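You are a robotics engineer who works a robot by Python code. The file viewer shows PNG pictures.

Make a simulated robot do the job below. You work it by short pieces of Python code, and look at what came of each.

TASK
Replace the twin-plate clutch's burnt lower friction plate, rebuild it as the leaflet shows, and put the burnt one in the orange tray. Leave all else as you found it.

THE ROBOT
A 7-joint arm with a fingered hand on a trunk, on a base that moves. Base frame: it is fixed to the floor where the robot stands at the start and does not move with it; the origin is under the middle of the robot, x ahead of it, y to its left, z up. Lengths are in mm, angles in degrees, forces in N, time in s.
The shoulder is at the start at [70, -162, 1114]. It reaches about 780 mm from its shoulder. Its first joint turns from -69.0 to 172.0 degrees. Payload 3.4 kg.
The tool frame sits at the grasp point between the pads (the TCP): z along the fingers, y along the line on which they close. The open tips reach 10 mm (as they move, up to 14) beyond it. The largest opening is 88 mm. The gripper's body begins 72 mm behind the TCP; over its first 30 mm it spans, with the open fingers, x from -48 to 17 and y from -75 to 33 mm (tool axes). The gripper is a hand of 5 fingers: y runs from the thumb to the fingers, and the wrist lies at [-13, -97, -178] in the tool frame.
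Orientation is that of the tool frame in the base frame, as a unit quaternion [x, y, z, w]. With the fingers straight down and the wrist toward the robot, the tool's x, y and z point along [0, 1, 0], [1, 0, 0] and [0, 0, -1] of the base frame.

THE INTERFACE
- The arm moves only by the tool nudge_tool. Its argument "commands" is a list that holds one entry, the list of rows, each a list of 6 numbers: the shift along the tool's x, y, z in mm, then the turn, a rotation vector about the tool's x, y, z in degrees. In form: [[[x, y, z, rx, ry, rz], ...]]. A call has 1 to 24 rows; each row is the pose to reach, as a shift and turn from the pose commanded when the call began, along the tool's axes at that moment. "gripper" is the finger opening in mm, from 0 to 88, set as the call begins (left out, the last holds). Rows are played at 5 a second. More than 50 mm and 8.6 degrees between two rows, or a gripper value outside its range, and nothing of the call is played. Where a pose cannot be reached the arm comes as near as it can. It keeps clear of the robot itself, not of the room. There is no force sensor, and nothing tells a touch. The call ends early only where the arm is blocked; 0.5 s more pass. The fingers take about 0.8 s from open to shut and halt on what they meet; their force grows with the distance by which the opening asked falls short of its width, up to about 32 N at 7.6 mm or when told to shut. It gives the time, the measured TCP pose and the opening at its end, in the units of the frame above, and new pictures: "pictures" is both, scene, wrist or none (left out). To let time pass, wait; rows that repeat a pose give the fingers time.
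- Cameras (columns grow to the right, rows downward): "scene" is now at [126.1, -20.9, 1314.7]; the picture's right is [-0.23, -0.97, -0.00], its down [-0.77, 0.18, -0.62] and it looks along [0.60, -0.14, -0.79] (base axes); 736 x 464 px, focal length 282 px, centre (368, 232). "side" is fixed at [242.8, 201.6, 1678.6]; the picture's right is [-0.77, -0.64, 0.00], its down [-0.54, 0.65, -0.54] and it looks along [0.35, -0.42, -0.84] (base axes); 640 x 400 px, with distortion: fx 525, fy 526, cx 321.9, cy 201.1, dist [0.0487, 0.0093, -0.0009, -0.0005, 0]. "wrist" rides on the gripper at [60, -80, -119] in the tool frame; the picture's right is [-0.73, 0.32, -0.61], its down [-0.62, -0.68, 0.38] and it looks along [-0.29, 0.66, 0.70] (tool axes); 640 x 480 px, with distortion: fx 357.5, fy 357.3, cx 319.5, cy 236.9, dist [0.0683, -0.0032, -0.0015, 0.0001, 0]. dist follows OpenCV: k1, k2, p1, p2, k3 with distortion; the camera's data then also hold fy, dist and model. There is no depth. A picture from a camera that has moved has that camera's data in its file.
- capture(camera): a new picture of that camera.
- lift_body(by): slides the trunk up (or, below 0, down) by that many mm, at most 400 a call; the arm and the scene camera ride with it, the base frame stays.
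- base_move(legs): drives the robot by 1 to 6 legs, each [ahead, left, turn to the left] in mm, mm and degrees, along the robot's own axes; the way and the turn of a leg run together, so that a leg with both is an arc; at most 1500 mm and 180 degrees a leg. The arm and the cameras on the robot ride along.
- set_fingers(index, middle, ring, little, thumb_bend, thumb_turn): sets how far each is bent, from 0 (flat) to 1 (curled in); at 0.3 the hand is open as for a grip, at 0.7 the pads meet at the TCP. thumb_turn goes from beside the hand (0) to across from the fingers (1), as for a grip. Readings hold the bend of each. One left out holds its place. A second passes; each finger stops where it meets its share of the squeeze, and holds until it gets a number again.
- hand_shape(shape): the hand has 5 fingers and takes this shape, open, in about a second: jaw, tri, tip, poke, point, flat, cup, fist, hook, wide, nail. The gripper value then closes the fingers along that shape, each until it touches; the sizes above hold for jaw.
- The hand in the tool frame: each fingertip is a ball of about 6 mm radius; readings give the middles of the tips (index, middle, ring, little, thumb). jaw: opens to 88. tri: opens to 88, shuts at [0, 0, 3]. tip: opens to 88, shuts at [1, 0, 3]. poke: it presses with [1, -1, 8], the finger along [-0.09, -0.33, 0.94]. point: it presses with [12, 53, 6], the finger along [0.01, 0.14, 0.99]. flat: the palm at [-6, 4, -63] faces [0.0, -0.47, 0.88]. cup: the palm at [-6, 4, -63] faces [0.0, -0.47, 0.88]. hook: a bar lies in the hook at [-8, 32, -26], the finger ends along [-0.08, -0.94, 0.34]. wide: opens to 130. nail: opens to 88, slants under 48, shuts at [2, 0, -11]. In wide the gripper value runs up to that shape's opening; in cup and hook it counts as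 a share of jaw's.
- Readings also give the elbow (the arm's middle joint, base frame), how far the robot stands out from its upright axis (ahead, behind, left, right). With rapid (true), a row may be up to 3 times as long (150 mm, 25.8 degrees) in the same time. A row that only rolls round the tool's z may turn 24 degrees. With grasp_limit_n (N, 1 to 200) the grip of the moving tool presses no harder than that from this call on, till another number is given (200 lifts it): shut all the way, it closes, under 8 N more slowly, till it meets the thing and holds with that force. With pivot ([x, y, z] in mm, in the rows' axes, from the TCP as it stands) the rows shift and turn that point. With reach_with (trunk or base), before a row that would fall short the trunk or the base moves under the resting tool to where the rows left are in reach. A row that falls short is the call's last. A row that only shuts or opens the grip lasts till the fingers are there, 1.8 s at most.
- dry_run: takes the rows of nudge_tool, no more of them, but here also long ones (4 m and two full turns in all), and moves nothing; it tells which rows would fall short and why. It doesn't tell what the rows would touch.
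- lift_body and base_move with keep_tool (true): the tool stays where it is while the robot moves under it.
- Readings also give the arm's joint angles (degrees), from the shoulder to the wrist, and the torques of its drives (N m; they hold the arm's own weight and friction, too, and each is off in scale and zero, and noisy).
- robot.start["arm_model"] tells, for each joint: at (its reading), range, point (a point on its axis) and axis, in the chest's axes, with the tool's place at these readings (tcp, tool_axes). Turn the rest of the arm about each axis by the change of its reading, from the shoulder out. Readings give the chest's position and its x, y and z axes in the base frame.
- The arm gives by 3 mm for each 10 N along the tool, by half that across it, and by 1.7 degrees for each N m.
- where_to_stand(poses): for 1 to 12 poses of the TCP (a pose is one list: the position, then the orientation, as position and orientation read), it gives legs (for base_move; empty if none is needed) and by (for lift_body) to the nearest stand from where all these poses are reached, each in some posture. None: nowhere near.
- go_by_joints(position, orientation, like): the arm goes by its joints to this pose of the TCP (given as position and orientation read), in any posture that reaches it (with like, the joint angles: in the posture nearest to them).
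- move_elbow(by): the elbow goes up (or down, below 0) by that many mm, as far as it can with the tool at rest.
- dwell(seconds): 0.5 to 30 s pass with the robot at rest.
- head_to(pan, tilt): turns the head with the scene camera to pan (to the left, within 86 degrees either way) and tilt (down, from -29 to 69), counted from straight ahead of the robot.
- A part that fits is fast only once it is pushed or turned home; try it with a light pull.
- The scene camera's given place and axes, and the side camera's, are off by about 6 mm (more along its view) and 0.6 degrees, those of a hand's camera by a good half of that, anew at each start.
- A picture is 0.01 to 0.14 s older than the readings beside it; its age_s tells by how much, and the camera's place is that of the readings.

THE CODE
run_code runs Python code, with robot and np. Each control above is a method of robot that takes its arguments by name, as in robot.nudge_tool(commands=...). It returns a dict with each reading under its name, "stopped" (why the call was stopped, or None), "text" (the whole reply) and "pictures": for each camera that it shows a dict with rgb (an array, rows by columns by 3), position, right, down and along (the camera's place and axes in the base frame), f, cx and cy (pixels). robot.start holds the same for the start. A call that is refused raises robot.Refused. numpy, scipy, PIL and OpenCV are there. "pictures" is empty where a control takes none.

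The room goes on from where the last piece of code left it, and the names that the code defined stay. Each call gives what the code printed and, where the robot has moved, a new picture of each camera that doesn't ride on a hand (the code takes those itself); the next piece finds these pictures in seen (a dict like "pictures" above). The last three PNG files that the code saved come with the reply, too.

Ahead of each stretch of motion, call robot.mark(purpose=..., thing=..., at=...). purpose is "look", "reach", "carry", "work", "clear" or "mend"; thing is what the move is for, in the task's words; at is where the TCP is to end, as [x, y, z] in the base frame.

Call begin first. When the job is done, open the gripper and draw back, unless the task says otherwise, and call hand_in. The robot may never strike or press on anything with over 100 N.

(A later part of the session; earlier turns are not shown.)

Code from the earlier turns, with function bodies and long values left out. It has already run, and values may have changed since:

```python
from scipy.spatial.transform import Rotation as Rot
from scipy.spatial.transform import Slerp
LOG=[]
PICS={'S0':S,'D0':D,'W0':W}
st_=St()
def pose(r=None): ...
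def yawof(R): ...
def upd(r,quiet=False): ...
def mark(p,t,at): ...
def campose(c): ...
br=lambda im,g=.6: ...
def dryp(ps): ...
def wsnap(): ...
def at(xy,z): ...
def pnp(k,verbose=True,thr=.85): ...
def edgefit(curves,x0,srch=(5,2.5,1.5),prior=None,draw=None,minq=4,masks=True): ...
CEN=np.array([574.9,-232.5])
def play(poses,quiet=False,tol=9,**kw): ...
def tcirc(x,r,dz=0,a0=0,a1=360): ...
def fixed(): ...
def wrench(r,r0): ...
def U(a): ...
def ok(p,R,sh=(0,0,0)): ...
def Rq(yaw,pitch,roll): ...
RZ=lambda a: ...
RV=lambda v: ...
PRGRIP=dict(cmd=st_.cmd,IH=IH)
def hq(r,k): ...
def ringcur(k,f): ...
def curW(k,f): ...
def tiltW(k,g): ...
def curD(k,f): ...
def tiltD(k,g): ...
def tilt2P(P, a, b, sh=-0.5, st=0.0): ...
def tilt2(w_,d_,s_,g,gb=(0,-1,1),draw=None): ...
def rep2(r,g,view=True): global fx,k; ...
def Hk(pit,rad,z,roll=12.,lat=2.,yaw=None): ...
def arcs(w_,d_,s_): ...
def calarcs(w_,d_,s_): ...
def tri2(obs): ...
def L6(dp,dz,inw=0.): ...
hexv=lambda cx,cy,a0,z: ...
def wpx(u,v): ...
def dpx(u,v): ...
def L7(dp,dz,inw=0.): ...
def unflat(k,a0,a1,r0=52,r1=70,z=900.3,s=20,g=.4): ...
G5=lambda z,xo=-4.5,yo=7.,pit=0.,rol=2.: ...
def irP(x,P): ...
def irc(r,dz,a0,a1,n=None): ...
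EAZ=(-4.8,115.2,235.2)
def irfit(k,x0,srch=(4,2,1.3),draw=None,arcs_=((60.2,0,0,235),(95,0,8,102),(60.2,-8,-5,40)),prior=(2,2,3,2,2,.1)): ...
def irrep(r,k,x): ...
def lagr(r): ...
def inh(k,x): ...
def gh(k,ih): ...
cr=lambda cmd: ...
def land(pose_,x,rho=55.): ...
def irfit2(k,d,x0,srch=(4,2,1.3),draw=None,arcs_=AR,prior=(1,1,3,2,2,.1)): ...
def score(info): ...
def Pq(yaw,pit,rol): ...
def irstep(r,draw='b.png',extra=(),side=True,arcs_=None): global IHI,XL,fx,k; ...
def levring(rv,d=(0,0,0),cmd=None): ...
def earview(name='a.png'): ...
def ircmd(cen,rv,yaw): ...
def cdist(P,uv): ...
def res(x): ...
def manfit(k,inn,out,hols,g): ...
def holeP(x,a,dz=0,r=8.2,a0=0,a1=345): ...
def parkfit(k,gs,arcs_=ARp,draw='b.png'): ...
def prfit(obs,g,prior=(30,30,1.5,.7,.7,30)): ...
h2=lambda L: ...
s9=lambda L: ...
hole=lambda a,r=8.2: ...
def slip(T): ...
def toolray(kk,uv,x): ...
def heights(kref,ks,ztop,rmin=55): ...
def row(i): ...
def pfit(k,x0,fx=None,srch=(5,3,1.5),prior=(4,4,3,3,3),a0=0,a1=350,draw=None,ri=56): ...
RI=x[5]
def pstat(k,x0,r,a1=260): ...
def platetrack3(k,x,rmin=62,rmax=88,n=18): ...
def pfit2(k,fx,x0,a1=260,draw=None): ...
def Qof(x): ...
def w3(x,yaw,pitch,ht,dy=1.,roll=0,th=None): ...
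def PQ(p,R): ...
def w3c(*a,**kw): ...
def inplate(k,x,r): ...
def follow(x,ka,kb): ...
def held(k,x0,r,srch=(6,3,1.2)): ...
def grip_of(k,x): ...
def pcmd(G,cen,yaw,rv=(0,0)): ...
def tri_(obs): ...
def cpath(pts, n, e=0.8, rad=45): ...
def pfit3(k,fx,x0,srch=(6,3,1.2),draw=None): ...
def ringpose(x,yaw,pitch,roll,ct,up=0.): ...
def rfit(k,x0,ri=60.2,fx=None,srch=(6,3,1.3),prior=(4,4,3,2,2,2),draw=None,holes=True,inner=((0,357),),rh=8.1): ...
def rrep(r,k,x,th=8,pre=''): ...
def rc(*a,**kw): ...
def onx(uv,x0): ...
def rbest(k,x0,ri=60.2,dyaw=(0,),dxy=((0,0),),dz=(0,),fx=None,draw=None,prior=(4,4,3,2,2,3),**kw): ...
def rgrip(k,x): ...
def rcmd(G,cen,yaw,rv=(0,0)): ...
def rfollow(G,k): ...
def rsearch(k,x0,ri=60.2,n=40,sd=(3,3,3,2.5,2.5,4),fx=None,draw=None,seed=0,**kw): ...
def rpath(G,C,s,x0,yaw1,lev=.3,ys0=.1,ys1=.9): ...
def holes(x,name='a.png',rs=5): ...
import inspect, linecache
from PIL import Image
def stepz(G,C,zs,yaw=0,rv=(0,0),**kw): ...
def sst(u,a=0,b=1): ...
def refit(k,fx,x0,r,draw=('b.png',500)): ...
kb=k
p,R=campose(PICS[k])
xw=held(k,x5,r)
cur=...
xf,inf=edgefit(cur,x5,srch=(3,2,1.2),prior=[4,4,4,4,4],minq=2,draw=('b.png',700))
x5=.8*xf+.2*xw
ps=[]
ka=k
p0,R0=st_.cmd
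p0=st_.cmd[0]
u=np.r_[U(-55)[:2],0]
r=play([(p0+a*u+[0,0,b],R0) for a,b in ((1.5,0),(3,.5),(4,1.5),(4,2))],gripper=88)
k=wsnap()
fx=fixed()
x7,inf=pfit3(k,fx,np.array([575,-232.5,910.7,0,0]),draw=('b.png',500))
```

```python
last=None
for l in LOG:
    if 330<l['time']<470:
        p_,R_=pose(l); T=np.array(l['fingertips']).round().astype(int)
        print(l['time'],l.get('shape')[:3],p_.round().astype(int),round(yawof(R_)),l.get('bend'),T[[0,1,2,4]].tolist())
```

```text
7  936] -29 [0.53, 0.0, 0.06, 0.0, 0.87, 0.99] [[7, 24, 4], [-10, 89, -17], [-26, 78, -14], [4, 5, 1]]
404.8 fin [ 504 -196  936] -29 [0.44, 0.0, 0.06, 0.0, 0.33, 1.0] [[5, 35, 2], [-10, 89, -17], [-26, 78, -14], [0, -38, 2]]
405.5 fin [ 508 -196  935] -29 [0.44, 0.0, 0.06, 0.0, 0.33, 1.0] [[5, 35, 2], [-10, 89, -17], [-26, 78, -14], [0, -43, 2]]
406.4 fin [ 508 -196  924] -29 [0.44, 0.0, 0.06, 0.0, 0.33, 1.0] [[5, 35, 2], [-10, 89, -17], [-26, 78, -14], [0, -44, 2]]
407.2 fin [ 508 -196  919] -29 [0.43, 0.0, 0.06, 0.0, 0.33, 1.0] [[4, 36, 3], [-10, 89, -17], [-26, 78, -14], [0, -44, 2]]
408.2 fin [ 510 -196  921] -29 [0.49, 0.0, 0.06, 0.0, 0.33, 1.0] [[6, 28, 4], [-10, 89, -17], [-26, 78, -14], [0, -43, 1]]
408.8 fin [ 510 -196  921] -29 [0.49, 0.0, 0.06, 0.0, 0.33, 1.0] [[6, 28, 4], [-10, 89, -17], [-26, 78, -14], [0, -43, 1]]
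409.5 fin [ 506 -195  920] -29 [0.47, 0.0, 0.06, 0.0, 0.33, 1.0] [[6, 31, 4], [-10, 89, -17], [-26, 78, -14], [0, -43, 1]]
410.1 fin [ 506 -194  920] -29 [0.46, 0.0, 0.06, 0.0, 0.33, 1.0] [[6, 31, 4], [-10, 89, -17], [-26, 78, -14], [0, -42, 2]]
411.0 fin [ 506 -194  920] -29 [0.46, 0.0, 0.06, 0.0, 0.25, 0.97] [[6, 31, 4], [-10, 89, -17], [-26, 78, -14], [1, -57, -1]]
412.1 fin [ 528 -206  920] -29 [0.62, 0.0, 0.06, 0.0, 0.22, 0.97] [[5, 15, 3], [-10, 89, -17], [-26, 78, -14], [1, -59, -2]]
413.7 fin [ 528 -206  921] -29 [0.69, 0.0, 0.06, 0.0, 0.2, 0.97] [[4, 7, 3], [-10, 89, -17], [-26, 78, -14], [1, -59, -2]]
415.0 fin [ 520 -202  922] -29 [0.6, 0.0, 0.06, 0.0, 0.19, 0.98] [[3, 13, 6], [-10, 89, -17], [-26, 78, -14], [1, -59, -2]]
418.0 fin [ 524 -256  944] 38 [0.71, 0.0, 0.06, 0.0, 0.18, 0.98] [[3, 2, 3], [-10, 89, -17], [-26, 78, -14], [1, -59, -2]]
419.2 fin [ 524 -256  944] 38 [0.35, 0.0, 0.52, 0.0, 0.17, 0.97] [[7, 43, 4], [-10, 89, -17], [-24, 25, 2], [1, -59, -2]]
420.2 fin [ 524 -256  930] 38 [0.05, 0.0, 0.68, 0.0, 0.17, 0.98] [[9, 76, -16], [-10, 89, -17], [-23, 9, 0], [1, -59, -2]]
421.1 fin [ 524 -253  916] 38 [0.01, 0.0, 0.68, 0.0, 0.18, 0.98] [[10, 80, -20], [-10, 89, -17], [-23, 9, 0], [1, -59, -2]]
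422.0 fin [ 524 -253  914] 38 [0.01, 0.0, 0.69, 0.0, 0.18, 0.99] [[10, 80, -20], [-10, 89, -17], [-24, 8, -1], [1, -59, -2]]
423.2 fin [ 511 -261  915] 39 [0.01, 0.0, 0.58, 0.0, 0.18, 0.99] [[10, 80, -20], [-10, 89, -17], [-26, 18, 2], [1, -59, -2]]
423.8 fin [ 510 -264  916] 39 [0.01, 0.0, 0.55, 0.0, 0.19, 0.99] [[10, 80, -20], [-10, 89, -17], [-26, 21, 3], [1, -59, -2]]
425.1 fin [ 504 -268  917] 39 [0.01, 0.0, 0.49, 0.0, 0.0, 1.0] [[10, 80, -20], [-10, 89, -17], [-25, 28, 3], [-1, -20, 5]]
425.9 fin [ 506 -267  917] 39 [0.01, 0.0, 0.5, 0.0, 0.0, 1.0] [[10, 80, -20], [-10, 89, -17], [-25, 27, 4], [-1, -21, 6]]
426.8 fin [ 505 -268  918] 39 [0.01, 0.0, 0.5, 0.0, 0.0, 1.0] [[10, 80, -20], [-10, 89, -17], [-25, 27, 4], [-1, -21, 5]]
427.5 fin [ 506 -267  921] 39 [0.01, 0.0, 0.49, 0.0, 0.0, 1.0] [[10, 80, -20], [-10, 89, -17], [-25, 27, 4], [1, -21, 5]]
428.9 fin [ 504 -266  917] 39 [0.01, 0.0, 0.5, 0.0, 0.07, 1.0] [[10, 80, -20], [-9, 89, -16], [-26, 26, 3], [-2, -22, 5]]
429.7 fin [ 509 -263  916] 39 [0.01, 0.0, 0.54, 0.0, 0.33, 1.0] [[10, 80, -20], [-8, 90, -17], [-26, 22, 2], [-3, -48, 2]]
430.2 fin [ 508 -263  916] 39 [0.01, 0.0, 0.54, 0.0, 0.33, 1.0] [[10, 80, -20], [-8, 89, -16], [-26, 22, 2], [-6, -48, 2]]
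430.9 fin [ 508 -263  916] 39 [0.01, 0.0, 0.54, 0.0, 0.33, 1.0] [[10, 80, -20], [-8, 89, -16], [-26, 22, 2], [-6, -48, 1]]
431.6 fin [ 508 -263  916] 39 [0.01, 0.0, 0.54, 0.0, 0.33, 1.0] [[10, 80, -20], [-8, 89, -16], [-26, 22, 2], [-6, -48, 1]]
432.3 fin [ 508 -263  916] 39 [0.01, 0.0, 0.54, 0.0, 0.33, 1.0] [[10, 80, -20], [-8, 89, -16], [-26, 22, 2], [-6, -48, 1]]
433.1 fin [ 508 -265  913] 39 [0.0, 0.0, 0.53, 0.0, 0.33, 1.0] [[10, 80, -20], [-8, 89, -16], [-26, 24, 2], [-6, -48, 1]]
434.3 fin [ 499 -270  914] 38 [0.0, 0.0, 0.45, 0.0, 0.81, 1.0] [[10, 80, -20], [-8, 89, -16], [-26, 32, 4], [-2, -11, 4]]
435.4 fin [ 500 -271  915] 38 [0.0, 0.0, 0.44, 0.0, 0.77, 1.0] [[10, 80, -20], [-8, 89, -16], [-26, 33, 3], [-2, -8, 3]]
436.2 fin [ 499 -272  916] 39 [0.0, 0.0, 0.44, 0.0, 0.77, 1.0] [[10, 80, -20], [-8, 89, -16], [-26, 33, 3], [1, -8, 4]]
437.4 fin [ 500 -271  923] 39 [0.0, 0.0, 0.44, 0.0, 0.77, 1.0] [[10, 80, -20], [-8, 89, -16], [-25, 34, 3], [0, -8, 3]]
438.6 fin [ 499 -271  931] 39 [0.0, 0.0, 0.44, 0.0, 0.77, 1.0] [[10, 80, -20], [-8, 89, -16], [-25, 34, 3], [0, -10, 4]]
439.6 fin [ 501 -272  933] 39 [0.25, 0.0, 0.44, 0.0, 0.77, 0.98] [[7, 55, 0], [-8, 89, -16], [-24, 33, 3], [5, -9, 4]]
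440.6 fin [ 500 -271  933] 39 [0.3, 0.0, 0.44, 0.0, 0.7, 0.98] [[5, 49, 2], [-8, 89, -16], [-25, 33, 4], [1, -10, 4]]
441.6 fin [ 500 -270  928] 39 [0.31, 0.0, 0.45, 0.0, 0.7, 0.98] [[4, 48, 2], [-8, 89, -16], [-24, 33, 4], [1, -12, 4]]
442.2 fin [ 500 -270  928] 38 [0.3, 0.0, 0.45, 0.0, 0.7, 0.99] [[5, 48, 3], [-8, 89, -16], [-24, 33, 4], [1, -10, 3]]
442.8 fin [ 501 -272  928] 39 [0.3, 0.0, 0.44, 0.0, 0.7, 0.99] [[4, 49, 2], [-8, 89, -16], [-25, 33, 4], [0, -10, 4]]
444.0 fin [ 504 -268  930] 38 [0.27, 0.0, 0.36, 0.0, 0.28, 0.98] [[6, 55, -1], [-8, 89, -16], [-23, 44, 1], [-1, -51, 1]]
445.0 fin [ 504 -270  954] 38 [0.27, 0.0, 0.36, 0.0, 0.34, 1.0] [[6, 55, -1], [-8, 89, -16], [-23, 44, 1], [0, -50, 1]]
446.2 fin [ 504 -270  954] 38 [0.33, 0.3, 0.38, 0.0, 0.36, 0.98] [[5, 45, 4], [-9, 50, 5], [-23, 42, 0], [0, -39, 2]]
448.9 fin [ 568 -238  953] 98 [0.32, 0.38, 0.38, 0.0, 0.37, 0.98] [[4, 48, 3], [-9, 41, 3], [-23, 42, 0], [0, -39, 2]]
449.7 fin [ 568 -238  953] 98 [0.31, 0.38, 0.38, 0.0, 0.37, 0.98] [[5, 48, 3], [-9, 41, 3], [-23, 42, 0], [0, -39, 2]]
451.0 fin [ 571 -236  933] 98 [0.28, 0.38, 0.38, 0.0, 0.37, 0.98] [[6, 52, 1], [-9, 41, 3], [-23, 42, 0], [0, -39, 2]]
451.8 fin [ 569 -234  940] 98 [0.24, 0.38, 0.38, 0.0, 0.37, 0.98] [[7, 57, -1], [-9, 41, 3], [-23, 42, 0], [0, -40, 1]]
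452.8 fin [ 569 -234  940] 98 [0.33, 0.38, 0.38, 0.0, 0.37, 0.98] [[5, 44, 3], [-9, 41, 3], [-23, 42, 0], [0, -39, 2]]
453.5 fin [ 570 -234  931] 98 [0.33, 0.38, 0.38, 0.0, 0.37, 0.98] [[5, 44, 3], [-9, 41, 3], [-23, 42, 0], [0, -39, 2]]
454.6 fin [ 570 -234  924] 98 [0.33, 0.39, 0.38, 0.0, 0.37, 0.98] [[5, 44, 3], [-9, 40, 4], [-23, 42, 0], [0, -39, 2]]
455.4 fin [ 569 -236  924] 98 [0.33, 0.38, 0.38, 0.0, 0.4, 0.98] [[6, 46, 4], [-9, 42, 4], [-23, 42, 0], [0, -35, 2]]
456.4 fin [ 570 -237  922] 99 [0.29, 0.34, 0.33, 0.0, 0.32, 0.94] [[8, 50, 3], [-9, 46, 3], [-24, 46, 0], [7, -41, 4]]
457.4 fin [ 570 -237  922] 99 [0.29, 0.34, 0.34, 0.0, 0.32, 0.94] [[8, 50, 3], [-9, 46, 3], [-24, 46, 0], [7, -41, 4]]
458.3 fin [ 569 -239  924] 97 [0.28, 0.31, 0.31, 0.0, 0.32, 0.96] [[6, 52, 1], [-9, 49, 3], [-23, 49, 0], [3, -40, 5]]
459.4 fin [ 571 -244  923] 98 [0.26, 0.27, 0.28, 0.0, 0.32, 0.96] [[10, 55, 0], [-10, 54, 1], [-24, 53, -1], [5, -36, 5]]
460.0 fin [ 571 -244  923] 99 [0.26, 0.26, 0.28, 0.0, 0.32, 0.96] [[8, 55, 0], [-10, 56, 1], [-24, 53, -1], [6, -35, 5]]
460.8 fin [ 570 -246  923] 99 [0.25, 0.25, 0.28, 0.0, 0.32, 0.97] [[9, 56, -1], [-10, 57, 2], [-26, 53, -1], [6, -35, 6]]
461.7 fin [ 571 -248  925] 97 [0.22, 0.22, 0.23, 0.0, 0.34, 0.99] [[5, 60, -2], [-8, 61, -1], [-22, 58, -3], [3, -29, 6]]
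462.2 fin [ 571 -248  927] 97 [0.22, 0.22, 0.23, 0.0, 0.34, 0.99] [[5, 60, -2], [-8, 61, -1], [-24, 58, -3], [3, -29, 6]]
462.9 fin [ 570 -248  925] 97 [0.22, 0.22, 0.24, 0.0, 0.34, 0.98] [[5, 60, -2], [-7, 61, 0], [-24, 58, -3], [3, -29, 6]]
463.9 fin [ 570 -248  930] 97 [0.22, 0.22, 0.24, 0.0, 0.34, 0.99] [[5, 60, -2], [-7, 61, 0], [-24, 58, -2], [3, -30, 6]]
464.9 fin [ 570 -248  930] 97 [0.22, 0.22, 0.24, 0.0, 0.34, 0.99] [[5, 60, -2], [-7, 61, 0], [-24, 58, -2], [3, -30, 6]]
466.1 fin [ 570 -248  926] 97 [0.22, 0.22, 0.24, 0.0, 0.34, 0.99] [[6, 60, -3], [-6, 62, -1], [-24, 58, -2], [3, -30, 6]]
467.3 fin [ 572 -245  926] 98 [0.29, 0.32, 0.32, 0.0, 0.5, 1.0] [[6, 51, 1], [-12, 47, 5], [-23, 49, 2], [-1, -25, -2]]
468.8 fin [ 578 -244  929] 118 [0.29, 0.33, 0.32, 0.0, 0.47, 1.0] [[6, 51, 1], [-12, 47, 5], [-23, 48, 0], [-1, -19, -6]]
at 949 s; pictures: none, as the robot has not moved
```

```python
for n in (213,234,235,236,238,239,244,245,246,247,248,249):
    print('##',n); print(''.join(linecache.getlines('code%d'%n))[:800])
for l in LOG:
    if 505<l['time']<560:
        p_,R_=pose(l); T=np.array(l['fingertips']).round().astype(int)
        print(l['time'],l.get('shape')[:3],p_.round().astype(int),round(yawof(R_)),l.get('bend'),T[[0,1,2,4]].tolist())
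print(PRGRIP)
```

```text
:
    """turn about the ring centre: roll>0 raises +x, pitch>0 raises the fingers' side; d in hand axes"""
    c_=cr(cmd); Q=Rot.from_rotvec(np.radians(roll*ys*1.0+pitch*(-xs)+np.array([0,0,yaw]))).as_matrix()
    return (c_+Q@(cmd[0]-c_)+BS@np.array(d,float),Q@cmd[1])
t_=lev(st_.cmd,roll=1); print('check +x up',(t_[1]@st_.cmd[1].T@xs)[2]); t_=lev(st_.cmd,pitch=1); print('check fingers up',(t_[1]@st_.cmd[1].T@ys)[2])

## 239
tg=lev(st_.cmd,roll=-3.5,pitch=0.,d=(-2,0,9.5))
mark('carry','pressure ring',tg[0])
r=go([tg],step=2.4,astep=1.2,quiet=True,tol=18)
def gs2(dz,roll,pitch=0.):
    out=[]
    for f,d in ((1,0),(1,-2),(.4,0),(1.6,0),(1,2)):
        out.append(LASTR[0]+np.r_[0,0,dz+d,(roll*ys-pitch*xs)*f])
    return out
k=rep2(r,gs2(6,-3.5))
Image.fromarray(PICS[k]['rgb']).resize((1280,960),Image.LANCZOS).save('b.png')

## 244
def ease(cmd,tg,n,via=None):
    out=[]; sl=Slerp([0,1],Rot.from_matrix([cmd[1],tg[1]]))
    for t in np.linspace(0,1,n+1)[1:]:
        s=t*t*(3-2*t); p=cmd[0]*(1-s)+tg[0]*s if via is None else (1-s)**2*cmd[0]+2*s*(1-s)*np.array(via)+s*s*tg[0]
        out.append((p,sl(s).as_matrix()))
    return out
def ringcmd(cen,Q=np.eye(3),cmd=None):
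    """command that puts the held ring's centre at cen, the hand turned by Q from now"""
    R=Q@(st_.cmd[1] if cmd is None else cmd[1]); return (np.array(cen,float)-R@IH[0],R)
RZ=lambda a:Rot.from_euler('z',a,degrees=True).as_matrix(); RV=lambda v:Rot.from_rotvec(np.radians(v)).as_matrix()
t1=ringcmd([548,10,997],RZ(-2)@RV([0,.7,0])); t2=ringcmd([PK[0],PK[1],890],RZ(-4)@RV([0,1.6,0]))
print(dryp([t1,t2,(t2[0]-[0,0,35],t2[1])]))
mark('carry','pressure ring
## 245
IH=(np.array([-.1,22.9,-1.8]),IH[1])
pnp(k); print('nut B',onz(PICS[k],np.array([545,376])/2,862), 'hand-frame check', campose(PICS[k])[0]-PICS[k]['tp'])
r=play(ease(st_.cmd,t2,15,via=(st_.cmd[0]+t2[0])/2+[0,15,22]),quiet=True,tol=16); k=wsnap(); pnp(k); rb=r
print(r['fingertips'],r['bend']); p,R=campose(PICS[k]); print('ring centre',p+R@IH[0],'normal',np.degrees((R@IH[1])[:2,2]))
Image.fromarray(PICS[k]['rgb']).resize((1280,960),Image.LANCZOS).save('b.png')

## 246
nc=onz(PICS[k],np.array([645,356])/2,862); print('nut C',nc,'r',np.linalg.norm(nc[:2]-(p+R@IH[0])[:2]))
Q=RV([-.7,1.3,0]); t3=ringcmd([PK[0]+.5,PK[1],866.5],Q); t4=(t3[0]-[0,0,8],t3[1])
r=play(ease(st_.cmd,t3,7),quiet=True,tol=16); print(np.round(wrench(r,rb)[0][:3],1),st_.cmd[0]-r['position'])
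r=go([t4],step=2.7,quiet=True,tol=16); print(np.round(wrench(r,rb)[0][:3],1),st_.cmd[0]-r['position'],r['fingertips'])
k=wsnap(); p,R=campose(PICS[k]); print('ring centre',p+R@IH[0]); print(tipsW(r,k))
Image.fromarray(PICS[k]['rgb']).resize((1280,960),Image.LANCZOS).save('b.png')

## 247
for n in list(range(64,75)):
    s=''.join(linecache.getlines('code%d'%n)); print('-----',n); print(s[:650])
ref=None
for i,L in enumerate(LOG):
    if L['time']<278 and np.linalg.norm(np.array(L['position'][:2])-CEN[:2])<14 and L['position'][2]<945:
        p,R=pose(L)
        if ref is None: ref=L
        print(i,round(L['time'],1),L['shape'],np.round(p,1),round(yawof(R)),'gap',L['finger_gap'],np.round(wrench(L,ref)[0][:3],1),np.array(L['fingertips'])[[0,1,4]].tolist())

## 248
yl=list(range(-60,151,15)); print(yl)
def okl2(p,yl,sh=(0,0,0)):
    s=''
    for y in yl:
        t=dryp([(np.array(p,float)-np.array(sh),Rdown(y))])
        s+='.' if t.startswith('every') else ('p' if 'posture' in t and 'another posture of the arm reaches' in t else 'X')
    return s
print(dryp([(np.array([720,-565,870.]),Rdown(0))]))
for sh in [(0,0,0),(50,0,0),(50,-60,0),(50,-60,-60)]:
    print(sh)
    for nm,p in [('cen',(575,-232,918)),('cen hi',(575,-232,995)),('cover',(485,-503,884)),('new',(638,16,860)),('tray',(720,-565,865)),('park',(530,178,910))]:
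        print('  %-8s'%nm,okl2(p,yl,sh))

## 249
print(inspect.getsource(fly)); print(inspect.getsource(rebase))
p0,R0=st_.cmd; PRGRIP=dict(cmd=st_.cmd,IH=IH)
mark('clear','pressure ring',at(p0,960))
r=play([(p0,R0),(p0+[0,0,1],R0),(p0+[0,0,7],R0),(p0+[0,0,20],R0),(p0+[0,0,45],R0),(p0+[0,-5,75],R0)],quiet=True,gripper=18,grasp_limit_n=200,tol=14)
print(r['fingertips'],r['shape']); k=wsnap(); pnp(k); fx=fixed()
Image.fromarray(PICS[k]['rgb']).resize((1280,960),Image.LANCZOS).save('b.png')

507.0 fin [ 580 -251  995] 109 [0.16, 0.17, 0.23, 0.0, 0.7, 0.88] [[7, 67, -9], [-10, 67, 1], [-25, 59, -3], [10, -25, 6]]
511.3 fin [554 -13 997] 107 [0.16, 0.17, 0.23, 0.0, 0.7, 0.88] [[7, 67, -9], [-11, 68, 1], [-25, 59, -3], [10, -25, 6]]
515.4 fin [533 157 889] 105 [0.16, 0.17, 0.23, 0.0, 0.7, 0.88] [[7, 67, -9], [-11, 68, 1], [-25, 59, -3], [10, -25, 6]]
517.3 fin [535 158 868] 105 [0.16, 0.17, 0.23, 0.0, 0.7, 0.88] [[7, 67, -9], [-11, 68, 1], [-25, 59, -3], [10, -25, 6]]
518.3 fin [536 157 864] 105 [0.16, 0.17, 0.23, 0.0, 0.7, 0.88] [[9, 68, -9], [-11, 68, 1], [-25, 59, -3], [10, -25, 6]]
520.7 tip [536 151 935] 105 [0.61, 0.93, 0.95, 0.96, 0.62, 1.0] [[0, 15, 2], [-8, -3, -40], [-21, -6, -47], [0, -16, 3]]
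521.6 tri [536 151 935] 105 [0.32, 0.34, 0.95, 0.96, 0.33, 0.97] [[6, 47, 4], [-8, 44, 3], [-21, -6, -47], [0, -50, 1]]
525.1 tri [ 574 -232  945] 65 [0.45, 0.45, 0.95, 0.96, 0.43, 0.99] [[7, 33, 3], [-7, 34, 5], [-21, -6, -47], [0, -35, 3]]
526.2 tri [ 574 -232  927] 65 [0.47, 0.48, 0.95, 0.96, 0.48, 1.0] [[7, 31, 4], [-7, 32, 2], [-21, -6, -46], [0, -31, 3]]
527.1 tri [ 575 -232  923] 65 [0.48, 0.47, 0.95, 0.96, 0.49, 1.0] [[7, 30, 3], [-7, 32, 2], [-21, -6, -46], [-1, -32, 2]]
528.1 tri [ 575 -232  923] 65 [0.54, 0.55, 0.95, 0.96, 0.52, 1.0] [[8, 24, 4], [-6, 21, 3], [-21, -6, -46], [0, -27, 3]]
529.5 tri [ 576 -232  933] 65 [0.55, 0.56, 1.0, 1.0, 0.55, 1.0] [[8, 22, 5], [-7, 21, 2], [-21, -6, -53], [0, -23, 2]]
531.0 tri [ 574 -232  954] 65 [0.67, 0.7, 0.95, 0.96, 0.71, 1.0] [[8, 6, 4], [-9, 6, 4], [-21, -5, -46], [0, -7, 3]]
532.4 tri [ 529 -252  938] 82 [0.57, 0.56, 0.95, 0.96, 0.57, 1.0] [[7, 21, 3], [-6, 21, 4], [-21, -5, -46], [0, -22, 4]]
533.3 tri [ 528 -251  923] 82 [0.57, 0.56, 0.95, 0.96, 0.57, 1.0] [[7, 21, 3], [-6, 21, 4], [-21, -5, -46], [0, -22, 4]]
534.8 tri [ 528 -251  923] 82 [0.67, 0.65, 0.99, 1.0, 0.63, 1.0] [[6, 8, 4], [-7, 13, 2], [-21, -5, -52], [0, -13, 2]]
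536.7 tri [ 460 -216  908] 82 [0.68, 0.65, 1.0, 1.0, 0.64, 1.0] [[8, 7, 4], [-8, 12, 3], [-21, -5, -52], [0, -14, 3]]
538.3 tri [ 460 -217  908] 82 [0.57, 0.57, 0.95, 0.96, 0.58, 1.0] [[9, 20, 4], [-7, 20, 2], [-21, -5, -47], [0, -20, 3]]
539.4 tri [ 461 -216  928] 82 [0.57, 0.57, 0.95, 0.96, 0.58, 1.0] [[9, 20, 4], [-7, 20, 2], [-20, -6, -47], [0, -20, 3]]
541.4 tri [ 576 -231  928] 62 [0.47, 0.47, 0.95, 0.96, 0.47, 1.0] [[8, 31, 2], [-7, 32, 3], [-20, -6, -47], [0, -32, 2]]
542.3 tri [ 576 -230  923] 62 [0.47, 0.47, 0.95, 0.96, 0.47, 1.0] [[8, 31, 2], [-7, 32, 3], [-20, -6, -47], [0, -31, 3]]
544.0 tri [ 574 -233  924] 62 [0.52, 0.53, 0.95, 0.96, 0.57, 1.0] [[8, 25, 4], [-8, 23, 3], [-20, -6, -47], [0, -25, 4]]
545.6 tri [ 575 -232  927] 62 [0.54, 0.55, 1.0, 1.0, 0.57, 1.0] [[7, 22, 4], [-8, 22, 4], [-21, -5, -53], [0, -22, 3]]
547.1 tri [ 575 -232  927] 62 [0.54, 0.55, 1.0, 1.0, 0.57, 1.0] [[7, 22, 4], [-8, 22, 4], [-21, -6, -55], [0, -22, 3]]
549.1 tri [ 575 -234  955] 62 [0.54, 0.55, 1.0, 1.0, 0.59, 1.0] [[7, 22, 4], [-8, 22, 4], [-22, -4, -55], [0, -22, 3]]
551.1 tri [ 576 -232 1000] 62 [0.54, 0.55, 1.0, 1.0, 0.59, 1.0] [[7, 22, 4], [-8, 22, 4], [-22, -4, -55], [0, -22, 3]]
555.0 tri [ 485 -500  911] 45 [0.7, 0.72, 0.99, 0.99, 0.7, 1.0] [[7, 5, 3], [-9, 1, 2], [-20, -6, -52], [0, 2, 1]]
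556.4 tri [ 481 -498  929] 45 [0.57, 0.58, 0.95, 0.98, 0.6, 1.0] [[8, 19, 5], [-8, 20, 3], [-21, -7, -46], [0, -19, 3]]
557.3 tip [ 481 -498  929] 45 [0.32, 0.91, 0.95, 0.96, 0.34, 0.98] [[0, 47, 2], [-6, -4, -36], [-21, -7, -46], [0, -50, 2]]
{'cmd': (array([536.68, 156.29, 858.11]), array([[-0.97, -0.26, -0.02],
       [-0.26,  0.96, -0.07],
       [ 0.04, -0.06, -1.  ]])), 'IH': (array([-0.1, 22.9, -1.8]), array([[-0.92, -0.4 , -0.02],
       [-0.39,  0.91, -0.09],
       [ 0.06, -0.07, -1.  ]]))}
at 949 s; pictures: none, as the robot has not moved
```

```python
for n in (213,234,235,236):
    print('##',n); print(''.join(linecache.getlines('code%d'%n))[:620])
for l in LOG:
    if 484<l['time']<508:
        p_,R_=pose(l); T=np.array(l['fingertips']).round().astype(int)
        print(l['time'],p_.round(1),round(yawof(R_)),np.degrees(R_[2,:2]).round(1),l.get('bend'),T[[0,1,2,4]].tolist())
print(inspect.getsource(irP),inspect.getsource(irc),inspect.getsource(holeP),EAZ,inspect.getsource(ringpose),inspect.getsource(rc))
```

```text
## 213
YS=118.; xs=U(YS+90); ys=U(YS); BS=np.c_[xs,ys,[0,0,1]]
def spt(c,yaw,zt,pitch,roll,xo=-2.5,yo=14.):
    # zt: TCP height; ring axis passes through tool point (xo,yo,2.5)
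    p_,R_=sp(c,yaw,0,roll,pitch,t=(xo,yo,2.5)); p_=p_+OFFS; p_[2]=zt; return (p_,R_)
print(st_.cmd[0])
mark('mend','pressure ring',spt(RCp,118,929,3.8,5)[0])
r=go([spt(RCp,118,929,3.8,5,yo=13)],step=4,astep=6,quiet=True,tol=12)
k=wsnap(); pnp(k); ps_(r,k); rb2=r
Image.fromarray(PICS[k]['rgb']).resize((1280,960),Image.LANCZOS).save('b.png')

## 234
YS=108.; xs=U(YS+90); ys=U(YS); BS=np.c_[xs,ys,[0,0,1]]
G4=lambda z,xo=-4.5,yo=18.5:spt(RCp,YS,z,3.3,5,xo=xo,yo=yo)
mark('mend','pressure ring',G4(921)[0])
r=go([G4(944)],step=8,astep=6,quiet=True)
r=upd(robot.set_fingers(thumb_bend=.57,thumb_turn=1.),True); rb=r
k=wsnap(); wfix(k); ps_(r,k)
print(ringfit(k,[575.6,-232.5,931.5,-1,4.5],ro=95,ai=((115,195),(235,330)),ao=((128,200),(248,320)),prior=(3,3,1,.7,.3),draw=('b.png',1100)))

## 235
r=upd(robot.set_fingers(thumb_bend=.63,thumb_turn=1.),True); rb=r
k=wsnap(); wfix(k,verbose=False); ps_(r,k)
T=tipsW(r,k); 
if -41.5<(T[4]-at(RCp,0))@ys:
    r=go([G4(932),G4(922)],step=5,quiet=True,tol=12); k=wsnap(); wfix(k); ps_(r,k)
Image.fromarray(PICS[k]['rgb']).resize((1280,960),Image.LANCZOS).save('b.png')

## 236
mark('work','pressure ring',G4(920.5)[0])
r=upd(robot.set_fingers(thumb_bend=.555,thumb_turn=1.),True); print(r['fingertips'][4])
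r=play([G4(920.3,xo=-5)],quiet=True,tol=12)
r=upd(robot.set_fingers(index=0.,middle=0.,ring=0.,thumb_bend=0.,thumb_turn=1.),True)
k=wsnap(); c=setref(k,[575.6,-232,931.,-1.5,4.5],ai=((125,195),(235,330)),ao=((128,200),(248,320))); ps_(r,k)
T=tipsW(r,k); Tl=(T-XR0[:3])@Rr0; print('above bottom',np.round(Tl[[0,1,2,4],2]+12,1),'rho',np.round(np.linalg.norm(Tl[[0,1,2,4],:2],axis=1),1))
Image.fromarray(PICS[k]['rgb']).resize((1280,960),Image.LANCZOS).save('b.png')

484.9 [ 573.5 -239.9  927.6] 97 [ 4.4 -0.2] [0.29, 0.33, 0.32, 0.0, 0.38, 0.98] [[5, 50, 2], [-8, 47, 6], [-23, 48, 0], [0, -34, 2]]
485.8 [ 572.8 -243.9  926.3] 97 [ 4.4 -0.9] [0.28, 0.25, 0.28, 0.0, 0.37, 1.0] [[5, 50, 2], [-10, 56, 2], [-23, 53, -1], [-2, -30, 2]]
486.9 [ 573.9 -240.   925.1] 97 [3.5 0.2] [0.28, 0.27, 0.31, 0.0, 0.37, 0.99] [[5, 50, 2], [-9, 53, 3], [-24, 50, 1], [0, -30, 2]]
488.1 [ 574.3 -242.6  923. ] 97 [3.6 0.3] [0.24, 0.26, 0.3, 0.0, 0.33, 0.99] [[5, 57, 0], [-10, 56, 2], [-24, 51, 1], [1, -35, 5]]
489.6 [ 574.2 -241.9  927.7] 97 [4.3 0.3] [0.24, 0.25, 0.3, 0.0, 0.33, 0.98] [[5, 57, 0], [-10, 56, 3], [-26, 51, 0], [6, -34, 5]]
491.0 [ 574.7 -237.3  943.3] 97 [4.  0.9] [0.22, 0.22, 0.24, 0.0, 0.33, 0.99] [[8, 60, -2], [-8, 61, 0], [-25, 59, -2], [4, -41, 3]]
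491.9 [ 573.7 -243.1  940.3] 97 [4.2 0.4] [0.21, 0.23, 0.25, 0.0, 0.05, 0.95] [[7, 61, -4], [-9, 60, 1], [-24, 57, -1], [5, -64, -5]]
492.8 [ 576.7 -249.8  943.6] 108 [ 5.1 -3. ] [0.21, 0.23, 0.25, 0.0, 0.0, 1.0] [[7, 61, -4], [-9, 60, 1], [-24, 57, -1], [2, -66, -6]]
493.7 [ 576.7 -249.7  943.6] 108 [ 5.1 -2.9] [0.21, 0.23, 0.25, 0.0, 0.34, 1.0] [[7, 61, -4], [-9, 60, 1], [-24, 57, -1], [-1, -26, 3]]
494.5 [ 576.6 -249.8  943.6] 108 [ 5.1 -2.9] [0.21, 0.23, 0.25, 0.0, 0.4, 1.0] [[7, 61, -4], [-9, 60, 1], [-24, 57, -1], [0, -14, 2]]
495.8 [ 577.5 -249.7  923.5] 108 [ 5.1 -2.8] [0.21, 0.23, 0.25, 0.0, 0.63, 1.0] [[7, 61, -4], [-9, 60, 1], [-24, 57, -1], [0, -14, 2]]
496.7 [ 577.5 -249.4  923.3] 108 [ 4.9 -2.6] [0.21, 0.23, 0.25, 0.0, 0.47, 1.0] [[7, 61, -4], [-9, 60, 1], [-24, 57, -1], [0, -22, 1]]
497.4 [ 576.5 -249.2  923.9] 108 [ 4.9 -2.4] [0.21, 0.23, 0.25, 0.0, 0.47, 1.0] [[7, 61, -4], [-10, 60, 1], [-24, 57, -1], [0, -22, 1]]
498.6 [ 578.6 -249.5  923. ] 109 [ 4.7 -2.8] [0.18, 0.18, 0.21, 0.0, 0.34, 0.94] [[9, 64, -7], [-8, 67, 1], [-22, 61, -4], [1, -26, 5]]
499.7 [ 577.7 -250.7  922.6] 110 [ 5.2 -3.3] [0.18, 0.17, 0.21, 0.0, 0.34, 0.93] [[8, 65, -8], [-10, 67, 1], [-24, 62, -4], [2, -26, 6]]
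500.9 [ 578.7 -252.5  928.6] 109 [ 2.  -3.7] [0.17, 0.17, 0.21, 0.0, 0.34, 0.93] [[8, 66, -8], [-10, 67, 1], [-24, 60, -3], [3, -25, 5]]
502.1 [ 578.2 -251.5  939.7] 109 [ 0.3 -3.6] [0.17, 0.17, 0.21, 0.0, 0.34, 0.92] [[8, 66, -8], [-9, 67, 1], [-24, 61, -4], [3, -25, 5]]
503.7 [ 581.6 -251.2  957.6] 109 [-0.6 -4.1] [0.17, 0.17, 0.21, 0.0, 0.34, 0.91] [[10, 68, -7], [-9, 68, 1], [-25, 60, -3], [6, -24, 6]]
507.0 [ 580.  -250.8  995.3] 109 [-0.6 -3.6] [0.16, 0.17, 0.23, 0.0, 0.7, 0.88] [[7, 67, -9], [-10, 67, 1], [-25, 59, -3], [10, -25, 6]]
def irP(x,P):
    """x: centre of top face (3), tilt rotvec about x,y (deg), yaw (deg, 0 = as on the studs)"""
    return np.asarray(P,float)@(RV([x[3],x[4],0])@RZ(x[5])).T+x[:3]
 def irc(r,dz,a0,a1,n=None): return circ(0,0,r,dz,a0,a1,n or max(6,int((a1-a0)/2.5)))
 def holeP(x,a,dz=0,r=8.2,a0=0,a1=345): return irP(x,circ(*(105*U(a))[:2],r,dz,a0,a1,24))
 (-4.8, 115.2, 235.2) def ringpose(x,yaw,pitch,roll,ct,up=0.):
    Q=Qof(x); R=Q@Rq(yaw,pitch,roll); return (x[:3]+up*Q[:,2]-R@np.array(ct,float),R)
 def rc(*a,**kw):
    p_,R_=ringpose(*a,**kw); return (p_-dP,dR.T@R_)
at 949 s; pictures: none, as the robot has not moved
```

```python
def prfit(ks,x0,srch=(4,2,1.2),prior=(4,4,3,2,2,2),draw=None,rh=8.1):
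    cur=[]
    for kk in ks:
        cur+=[(kk,lambda x:irP(x,irc(52,0,0,357)))]+[(kk,lambda x,a=a:irP(x,irc(94.8,0,a+14,a+106))) for a in EAZ]+[(kk,lambda x,a=a:holeP(x,a,r=rh)) for a in EAZ]
    return edgefit(cur,x0,srch=srch,prior=list(prior),minq=2.5,draw=draw)
xp,inf=prfit(fx,np.array([542.7,178.5,867,0,5,-14]),srch=(5,3,2,1.2),prior=(6,6,2,1.5,1.5,4),draw=('b.png',800)); print(xp,inf)
for yw in (90,100,110,120): print(yw,[ok(at(xp[:2]-20*U(yw)[:2],z),Rq(yw,7,-3)) for z in (865,910,1000)],[ok(at(CEN[:2]-20*U(yw+14)[:2],z),Rq(yw+14,7,-8)) for z in (920,1000)])
```

```text
[541.5  178.51 868.31   0.58   4.31 -13.58] 138:0.22 33:0.23 36:0.26 35:0.28 20:0.27 24:0.26 24:0.18 94:0.21 21:0.20 3:0.36 36:0.34 23:0.15 0 24:0.09
90 ['.', '.', '.'] ['.', '.']
100 ['.', '.', '.'] ['.', '.']
110 ['.', '.', '.'] ['X', 'X']
120 ['.', '.', '.'] ['X', 'X']
at 949 s; pictures: scene, side, b.png
```

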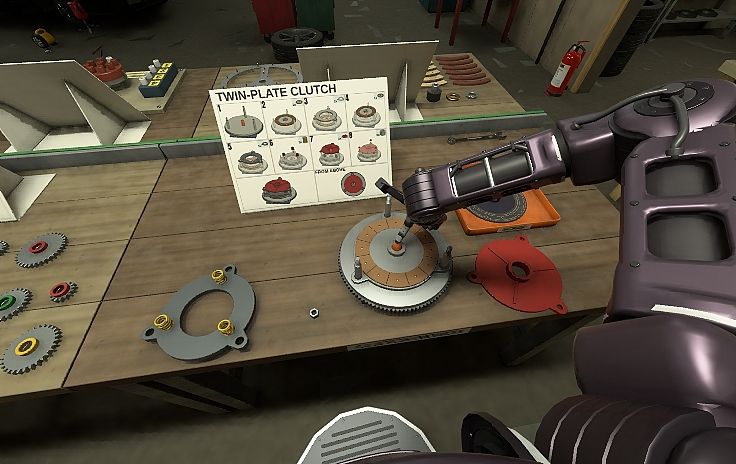

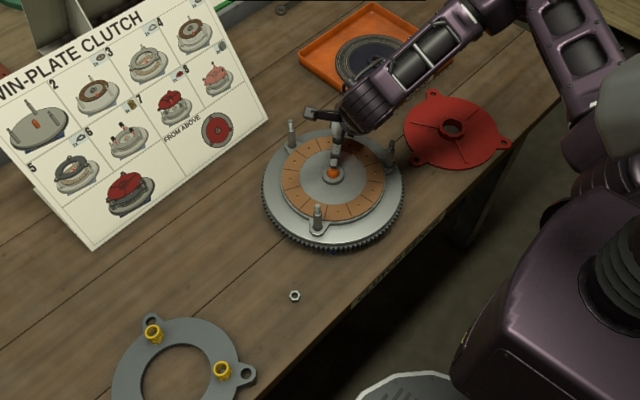

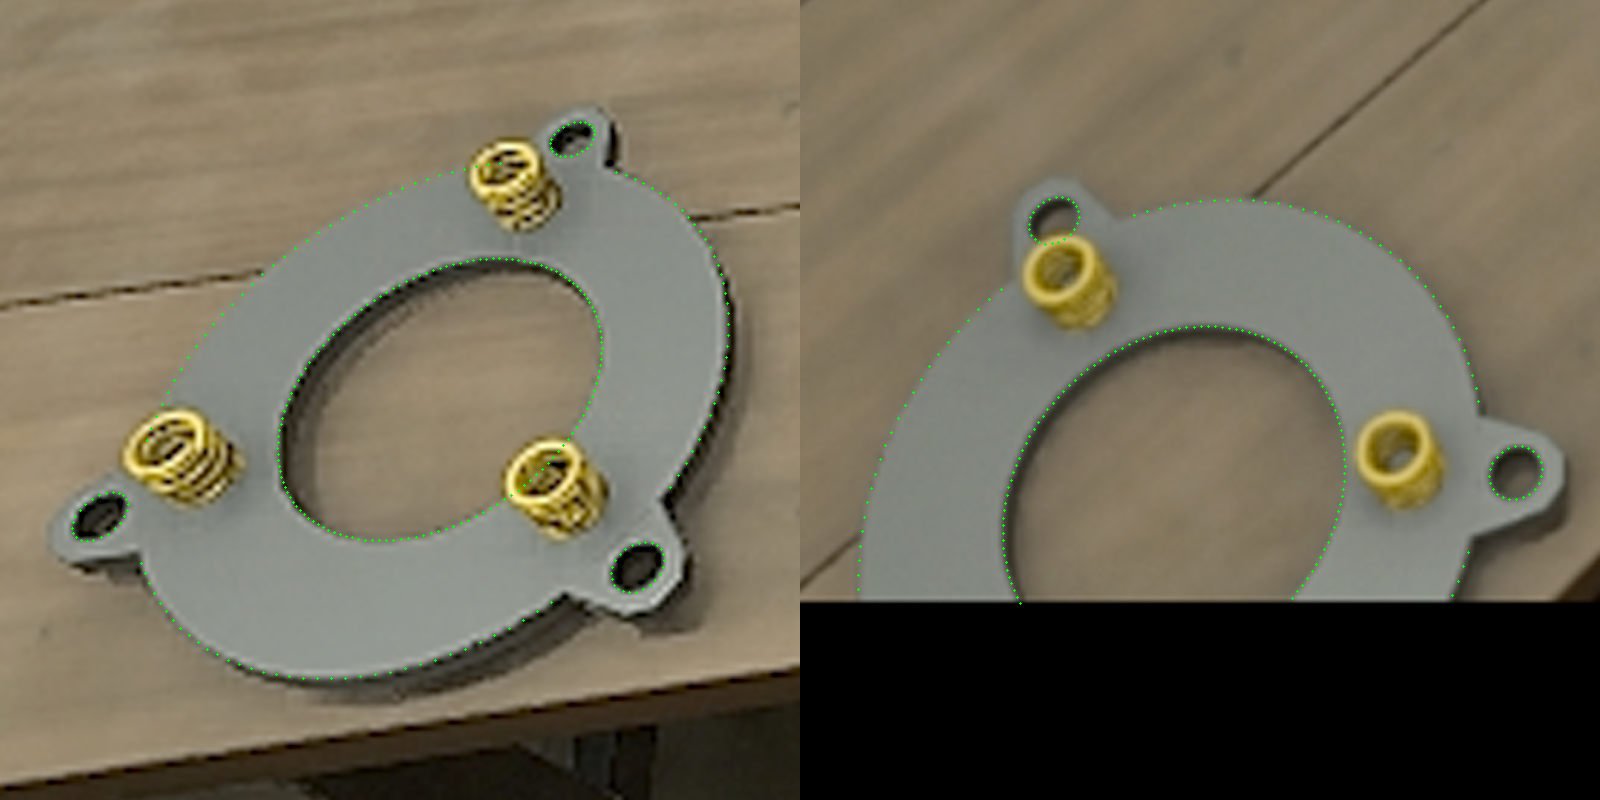

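```python
XP=xp.copy(); XP[2]=869.3; YP=90; CT=(-3.5,18.5,-7.5)
dP=np.zeros(3); dR=np.eye(3)
tg=rc(XP,YP,7,-8,CT,up=36); print(tg[0])
p0=st_.cmd[0]
C,s=cpath([p0,[p0[0],p0[1],1008],[560,40,1008],tg[0]+[0,-4,55],tg[0]],24,.55,60)
def yawblend(Ra,Rb,ya,yb,u):
    Ta=RZ(-ya)@Ra; Tb=RZ(-yb)@Rb
    return RZ(ya+(yb-ya)*u)@Slerp([0,1],Rot.from_matrix([Ta,Tb]))(u).as_matrix()
N=len(C); w=np.minimum(1,np.minimum(np.arange(1,N+1)/4.5,(N+.6-np.arange(1,N+1))/3.)); w[0]=.05; us=np.cumsum(w)/w.sum()
ps=[(c_,yawblend(st_.cmd[1],tg[1],-55,YP,u)) for c_,u in zip(C,us)]
F=np.array([[7,49,2],[-8,50,3],[0,-50,1.]])
for p_,R_ in ps:
    W=F@R_.T+p_; print(p_.round(0),round(yawof(R_)),W.round(0).tolist())
print(dryp(ps).split('fingertips')[0]); print(max(np.degrees(Rot.from_matrix(a[1].T@b[1]).magnitude()) for a,b in zip(ps[:-1],ps[1:])))
```

```text
[541.36 158.88 899.6 ]
[ 606. -275.  949.] -54 [[640.0, -310.0, 942.0], [629.0, -318.0, 938.0], [577.0, -234.0, 954.0]]
[ 606. -273.  963.] -51 [[642.0, -307.0, 956.0], [631.0, -316.0, 952.0], [574.0, -235.0, 968.0]]
[ 605. -269.  979.] -46 [[644.0, -299.0, 972.0], [634.0, -309.0, 968.0], [571.0, -233.0, 985.0]]
[ 603. -258.  995.] -40 [[645.0, -283.0, 988.0], [636.0, -295.0, 984.0], [565.0, -226.0, 1000.0]]
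[ 601. -239. 1005.] -33 [[645.0, -260.0, 998.0], [638.0, -272.0, 994.0], [559.0, -212.0, 1010.0]]
[ 597. -217. 1008.] -26 [[644.0, -231.0, 1001.0], [638.0, -245.0, 997.0], [553.0, -195.0, 1013.0]]
[ 594. -192. 1008.] -19 [[642.0, -201.0, 1001.0], [638.0, -215.0, 998.0], [547.0, -176.0, 1013.0]]
[ 590. -167. 1008.] -12 [[639.0, -170.0, 1001.0], [637.0, -184.0, 998.0], [541.0, -156.0, 1013.0]]
[ 586. -140. 1008.] -5 [[635.0, -137.0, 1001.0], [634.0, -152.0, 998.0], [537.0, -135.0, 1013.0]]
[ 582. -112. 1008.] 2 [[630.0, -103.0, 1001.0], [632.0, -118.0, 998.0], [532.0, -114.0, 1013.0]]
[ 578.  -84. 1008.] 9 [[625.0, -70.0, 1001.0], [628.0, -84.0, 998.0], [529.0, -92.0, 1013.0]]
[ 574.  -56. 1008.] 16 [[619.0, -36.0, 1001.0], [623.0, -50.0, 998.0], [526.0, -70.0, 1013.0]]
[ 570.  -28. 1008.] 23 [[612.0, -2.0, 1001.0], [618.0, -16.0, 999.0], [524.0, -47.0, 1013.0]]
[ 566.    0. 1007.] 30 [[604.0, 31.0, 1000.0], [612.0, 18.0, 998.0], [523.0, -25.0, 1012.0]]
[ 562.   28. 1004.] 37 [[596.0, 62.0, 996.0], [606.0, 51.0, 995.0], [522.0, -3.0, 1009.0]]
[558.  54. 998.] 44 [[588.0, 92.0, 990.0], [599.0, 82.0, 989.0], [522.0, 19.0, 1003.0]]
[554.  78. 990.] 51 [[579.0, 120.0, 982.0], [591.0, 111.0, 981.0], [523.0, 39.0, 995.0]]
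[550. 100. 980.] 58 [[570.0, 145.0, 972.0], [583.0, 138.0, 971.0], [524.0, 58.0, 985.0]]
[547. 121. 970.] 65 [[561.0, 168.0, 962.0], [575.0, 162.0, 961.0], [526.0, 76.0, 974.0]]
[544. 137. 956.] 72 [[552.0, 186.0, 949.0], [567.0, 182.0, 948.0], [529.0, 90.0, 961.0]]
[543. 149. 941.] 79 [[545.0, 197.0, 933.0], [560.0, 196.0, 933.0], [533.0, 100.0, 946.0]]
[542. 155. 925.] 85 [[539.0, 204.0, 917.0], [554.0, 204.0, 917.0], [538.0, 105.0, 930.0]]
[541. 158. 911.] 89 [[535.0, 206.0, 903.0], [550.0, 207.0, 903.0], [541.0, 108.0, 916.0]]
[541. 159. 900.] 91 [[534.0, 207.0, 892.0], [549.0, 208.0, 892.0], [542.0, 109.0, 904.0]]
every row is in reach

7.1463377041134075
at 949 s; pictures: scene, side
```

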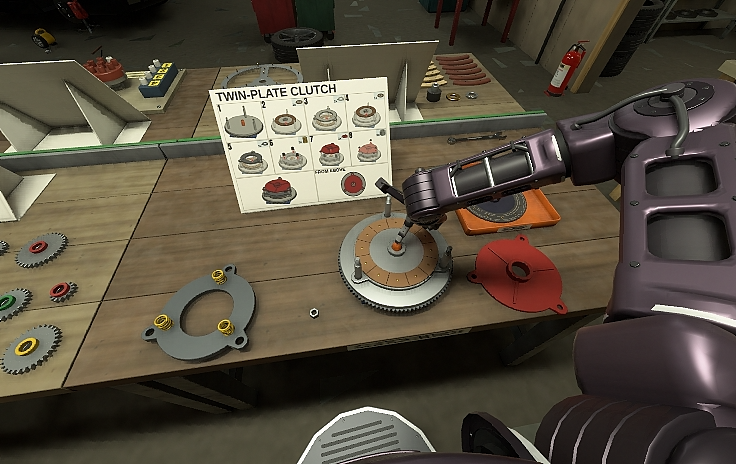

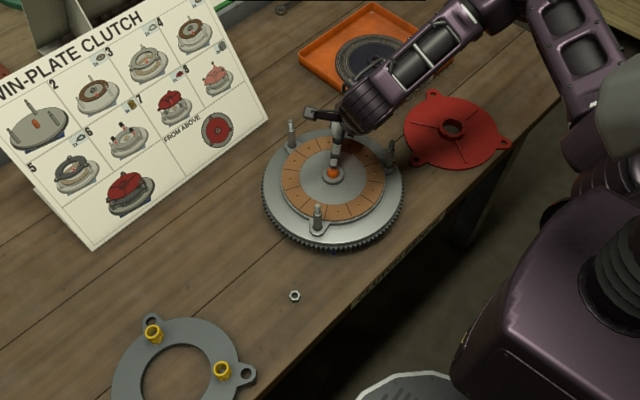

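```python
mark('reach','pressure ring',tg[0])
r=play(ps,grasp_limit_n=200)
for i in range(2):
    r=upd(robot.set_fingers(index=.215,middle=.23,ring=.255,little=0.,thumb_bend=.555,thumb_turn=.93),True); print(r['bend'],r['fingertips'])
    if r['bend'][2]<.3 and r['bend'][3]<.1: break
rb=r; k=wsnap(); pnp(k); fx=fixed()
xw,inf=prfit([k],XP,srch=(8,4,2,1.2),draw=('b.png',900)); print(xw,inf); rrep(r,k,xw,12)
p,R=campose(PICS[k]); print(p-st_.cmd[0],np.degrees(Rot.from_matrix(R@st_.cmd[1].T).as_rotvec()))
```

```text
t=954.2 p [542.3 158.  902. ] yaw 90.4 z-ax [ 3.01 -6.39] gap 86.7 q [76.4, -6.8, -100.7, 72.6, 82.1, -46.8, -10.9]  
   err [ 0.94 -0.88  2.4 ] [-0.04  0.7  -0.18]
[0.21, 0.23, 0.69, 0.72, 0.56, 0.94] [[6.6, 59.3, -2.9], [-10.6, 58.8, 2.3], [-21.4, 18.3, -12.9], [-33.1, 12.1, -24.0], [7.6, -23.8, 2.9]]
[0.21, 0.23, 0.35, 0.28, 0.57, 0.95] [[6.6, 59.3, -2.9], [-10.6, 58.8, 2.3], [-22.7, 45.9, -1.0], [-40.5, 49.2, -22.6], [7.6, -23.8, 2.9]]
W477 pnp: only 2
[542.29 179.99 867.88   0.37   4.05 -13.75] 50:0.28 1:0.82 34:0.42 10:0.44 15:0.16 14:0.38 15:0.25
 W477 [542.3 180.  867.9   0.4   4.1 -13.8] ct [ 0.9 26.2 29.4] n [-7.  -6.7] relyaw -104.0 
     below bottom [-39.2 -36.3 -42.5 -43.1] rho [37.8 36.6 30.6 47.7] az [ 14. -13. -40. 168.] tips [[6.6, 59.3, -2.9], [-10.6, 58.8, 2.3], [-22.7, 45.9, -1.0], [7.6, -23.8, 2.9]] t 956.9
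[ 0.38 -1.66  0.35] [ 0.07  0.63 -0.32]
at 957 s; pictures: scene, side, b.png
```

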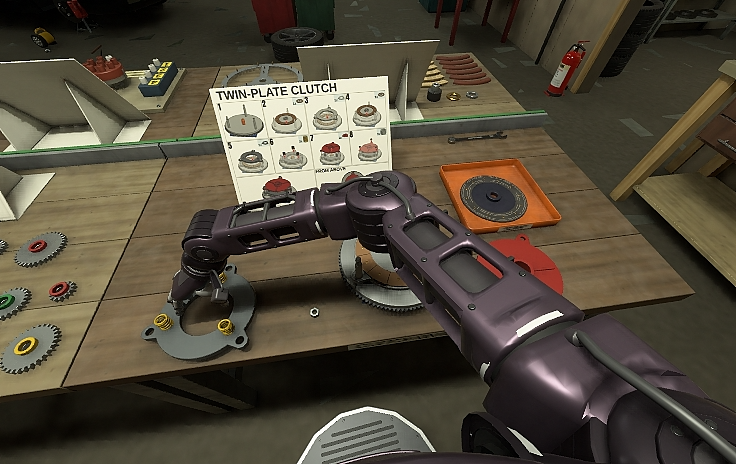

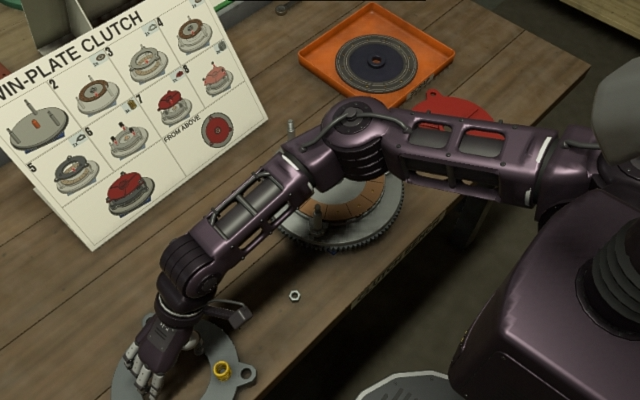

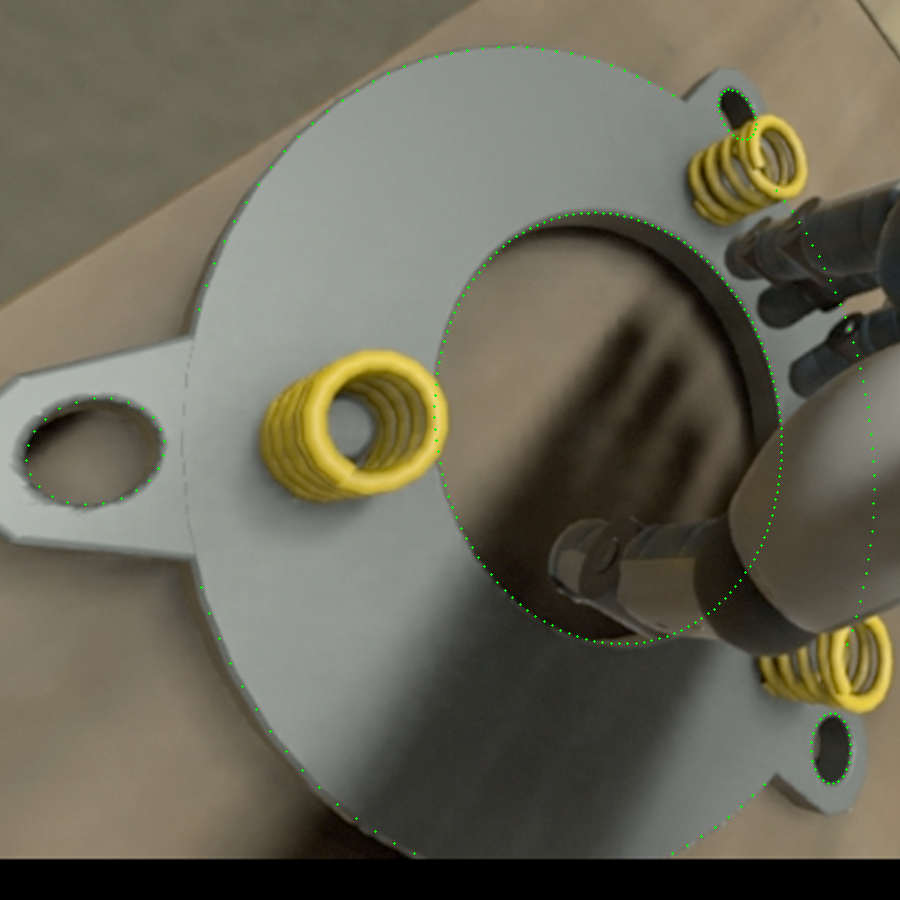

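```python
XP=xw.copy(); dP=p-st_.cmd[0]; dR=R@st_.cmd[1].T; CT=(-3.2,18.2,-6.8)
mark('reach','pressure ring',rc(XP,YP,7,-8,CT)[0])
r=play([rc(XP,YP,7,-8,CT,up=h) for h in (31,23,15,8.5,3.5,.5,0)],quiet=True)
k=wsnap(); x1,inf=prfit([k],XP,srch=(6,3,1.2),draw=('b.png',900)); print(inf,r['bend'],r['fingertips'][3]); rrep(r,k,x1,12); print(wrench(r,rb)[0].round(1))
p,R=campose(PICS[k]); print(p-st_.cmd[0],np.degrees(Rot.from_matrix(R@st_.cmd[1].T).as_rotvec()))
```

```text
35:0.40 2:0.20 30:0.17 1:1.10 13:0.21 13:0.35 15:0.22 [0.21, 0.23, 0.25, 0.0, 0.43, 0.94] [-45.4, 64.2, -30.7]
 W478 [541.5 179.7 869.5   0.6   4.1 -13.7] ct [-3.8 17.2 -6.2] n [-7.9 -7.3] relyaw -104.5 
     below bottom [-2.   1.  -6.6 -6.7] rho [42.3 40.9 43.4 43.2] az [ 13. -10. -30. 166.] tips [[6.6, 59.3, -2.9], [-9.1, 58.9, 2.4], [-24.6, 55.5, -2.7], [7.6, -23.8, 2.9]] t 958.8
[-5.  -1.7  1.3  0.4 -1.  -0.4]
[-0.95 -0.9   2.41] [ 0.06  0.68 -0.03]
at 959 s; pictures: scene, side, b.png
```

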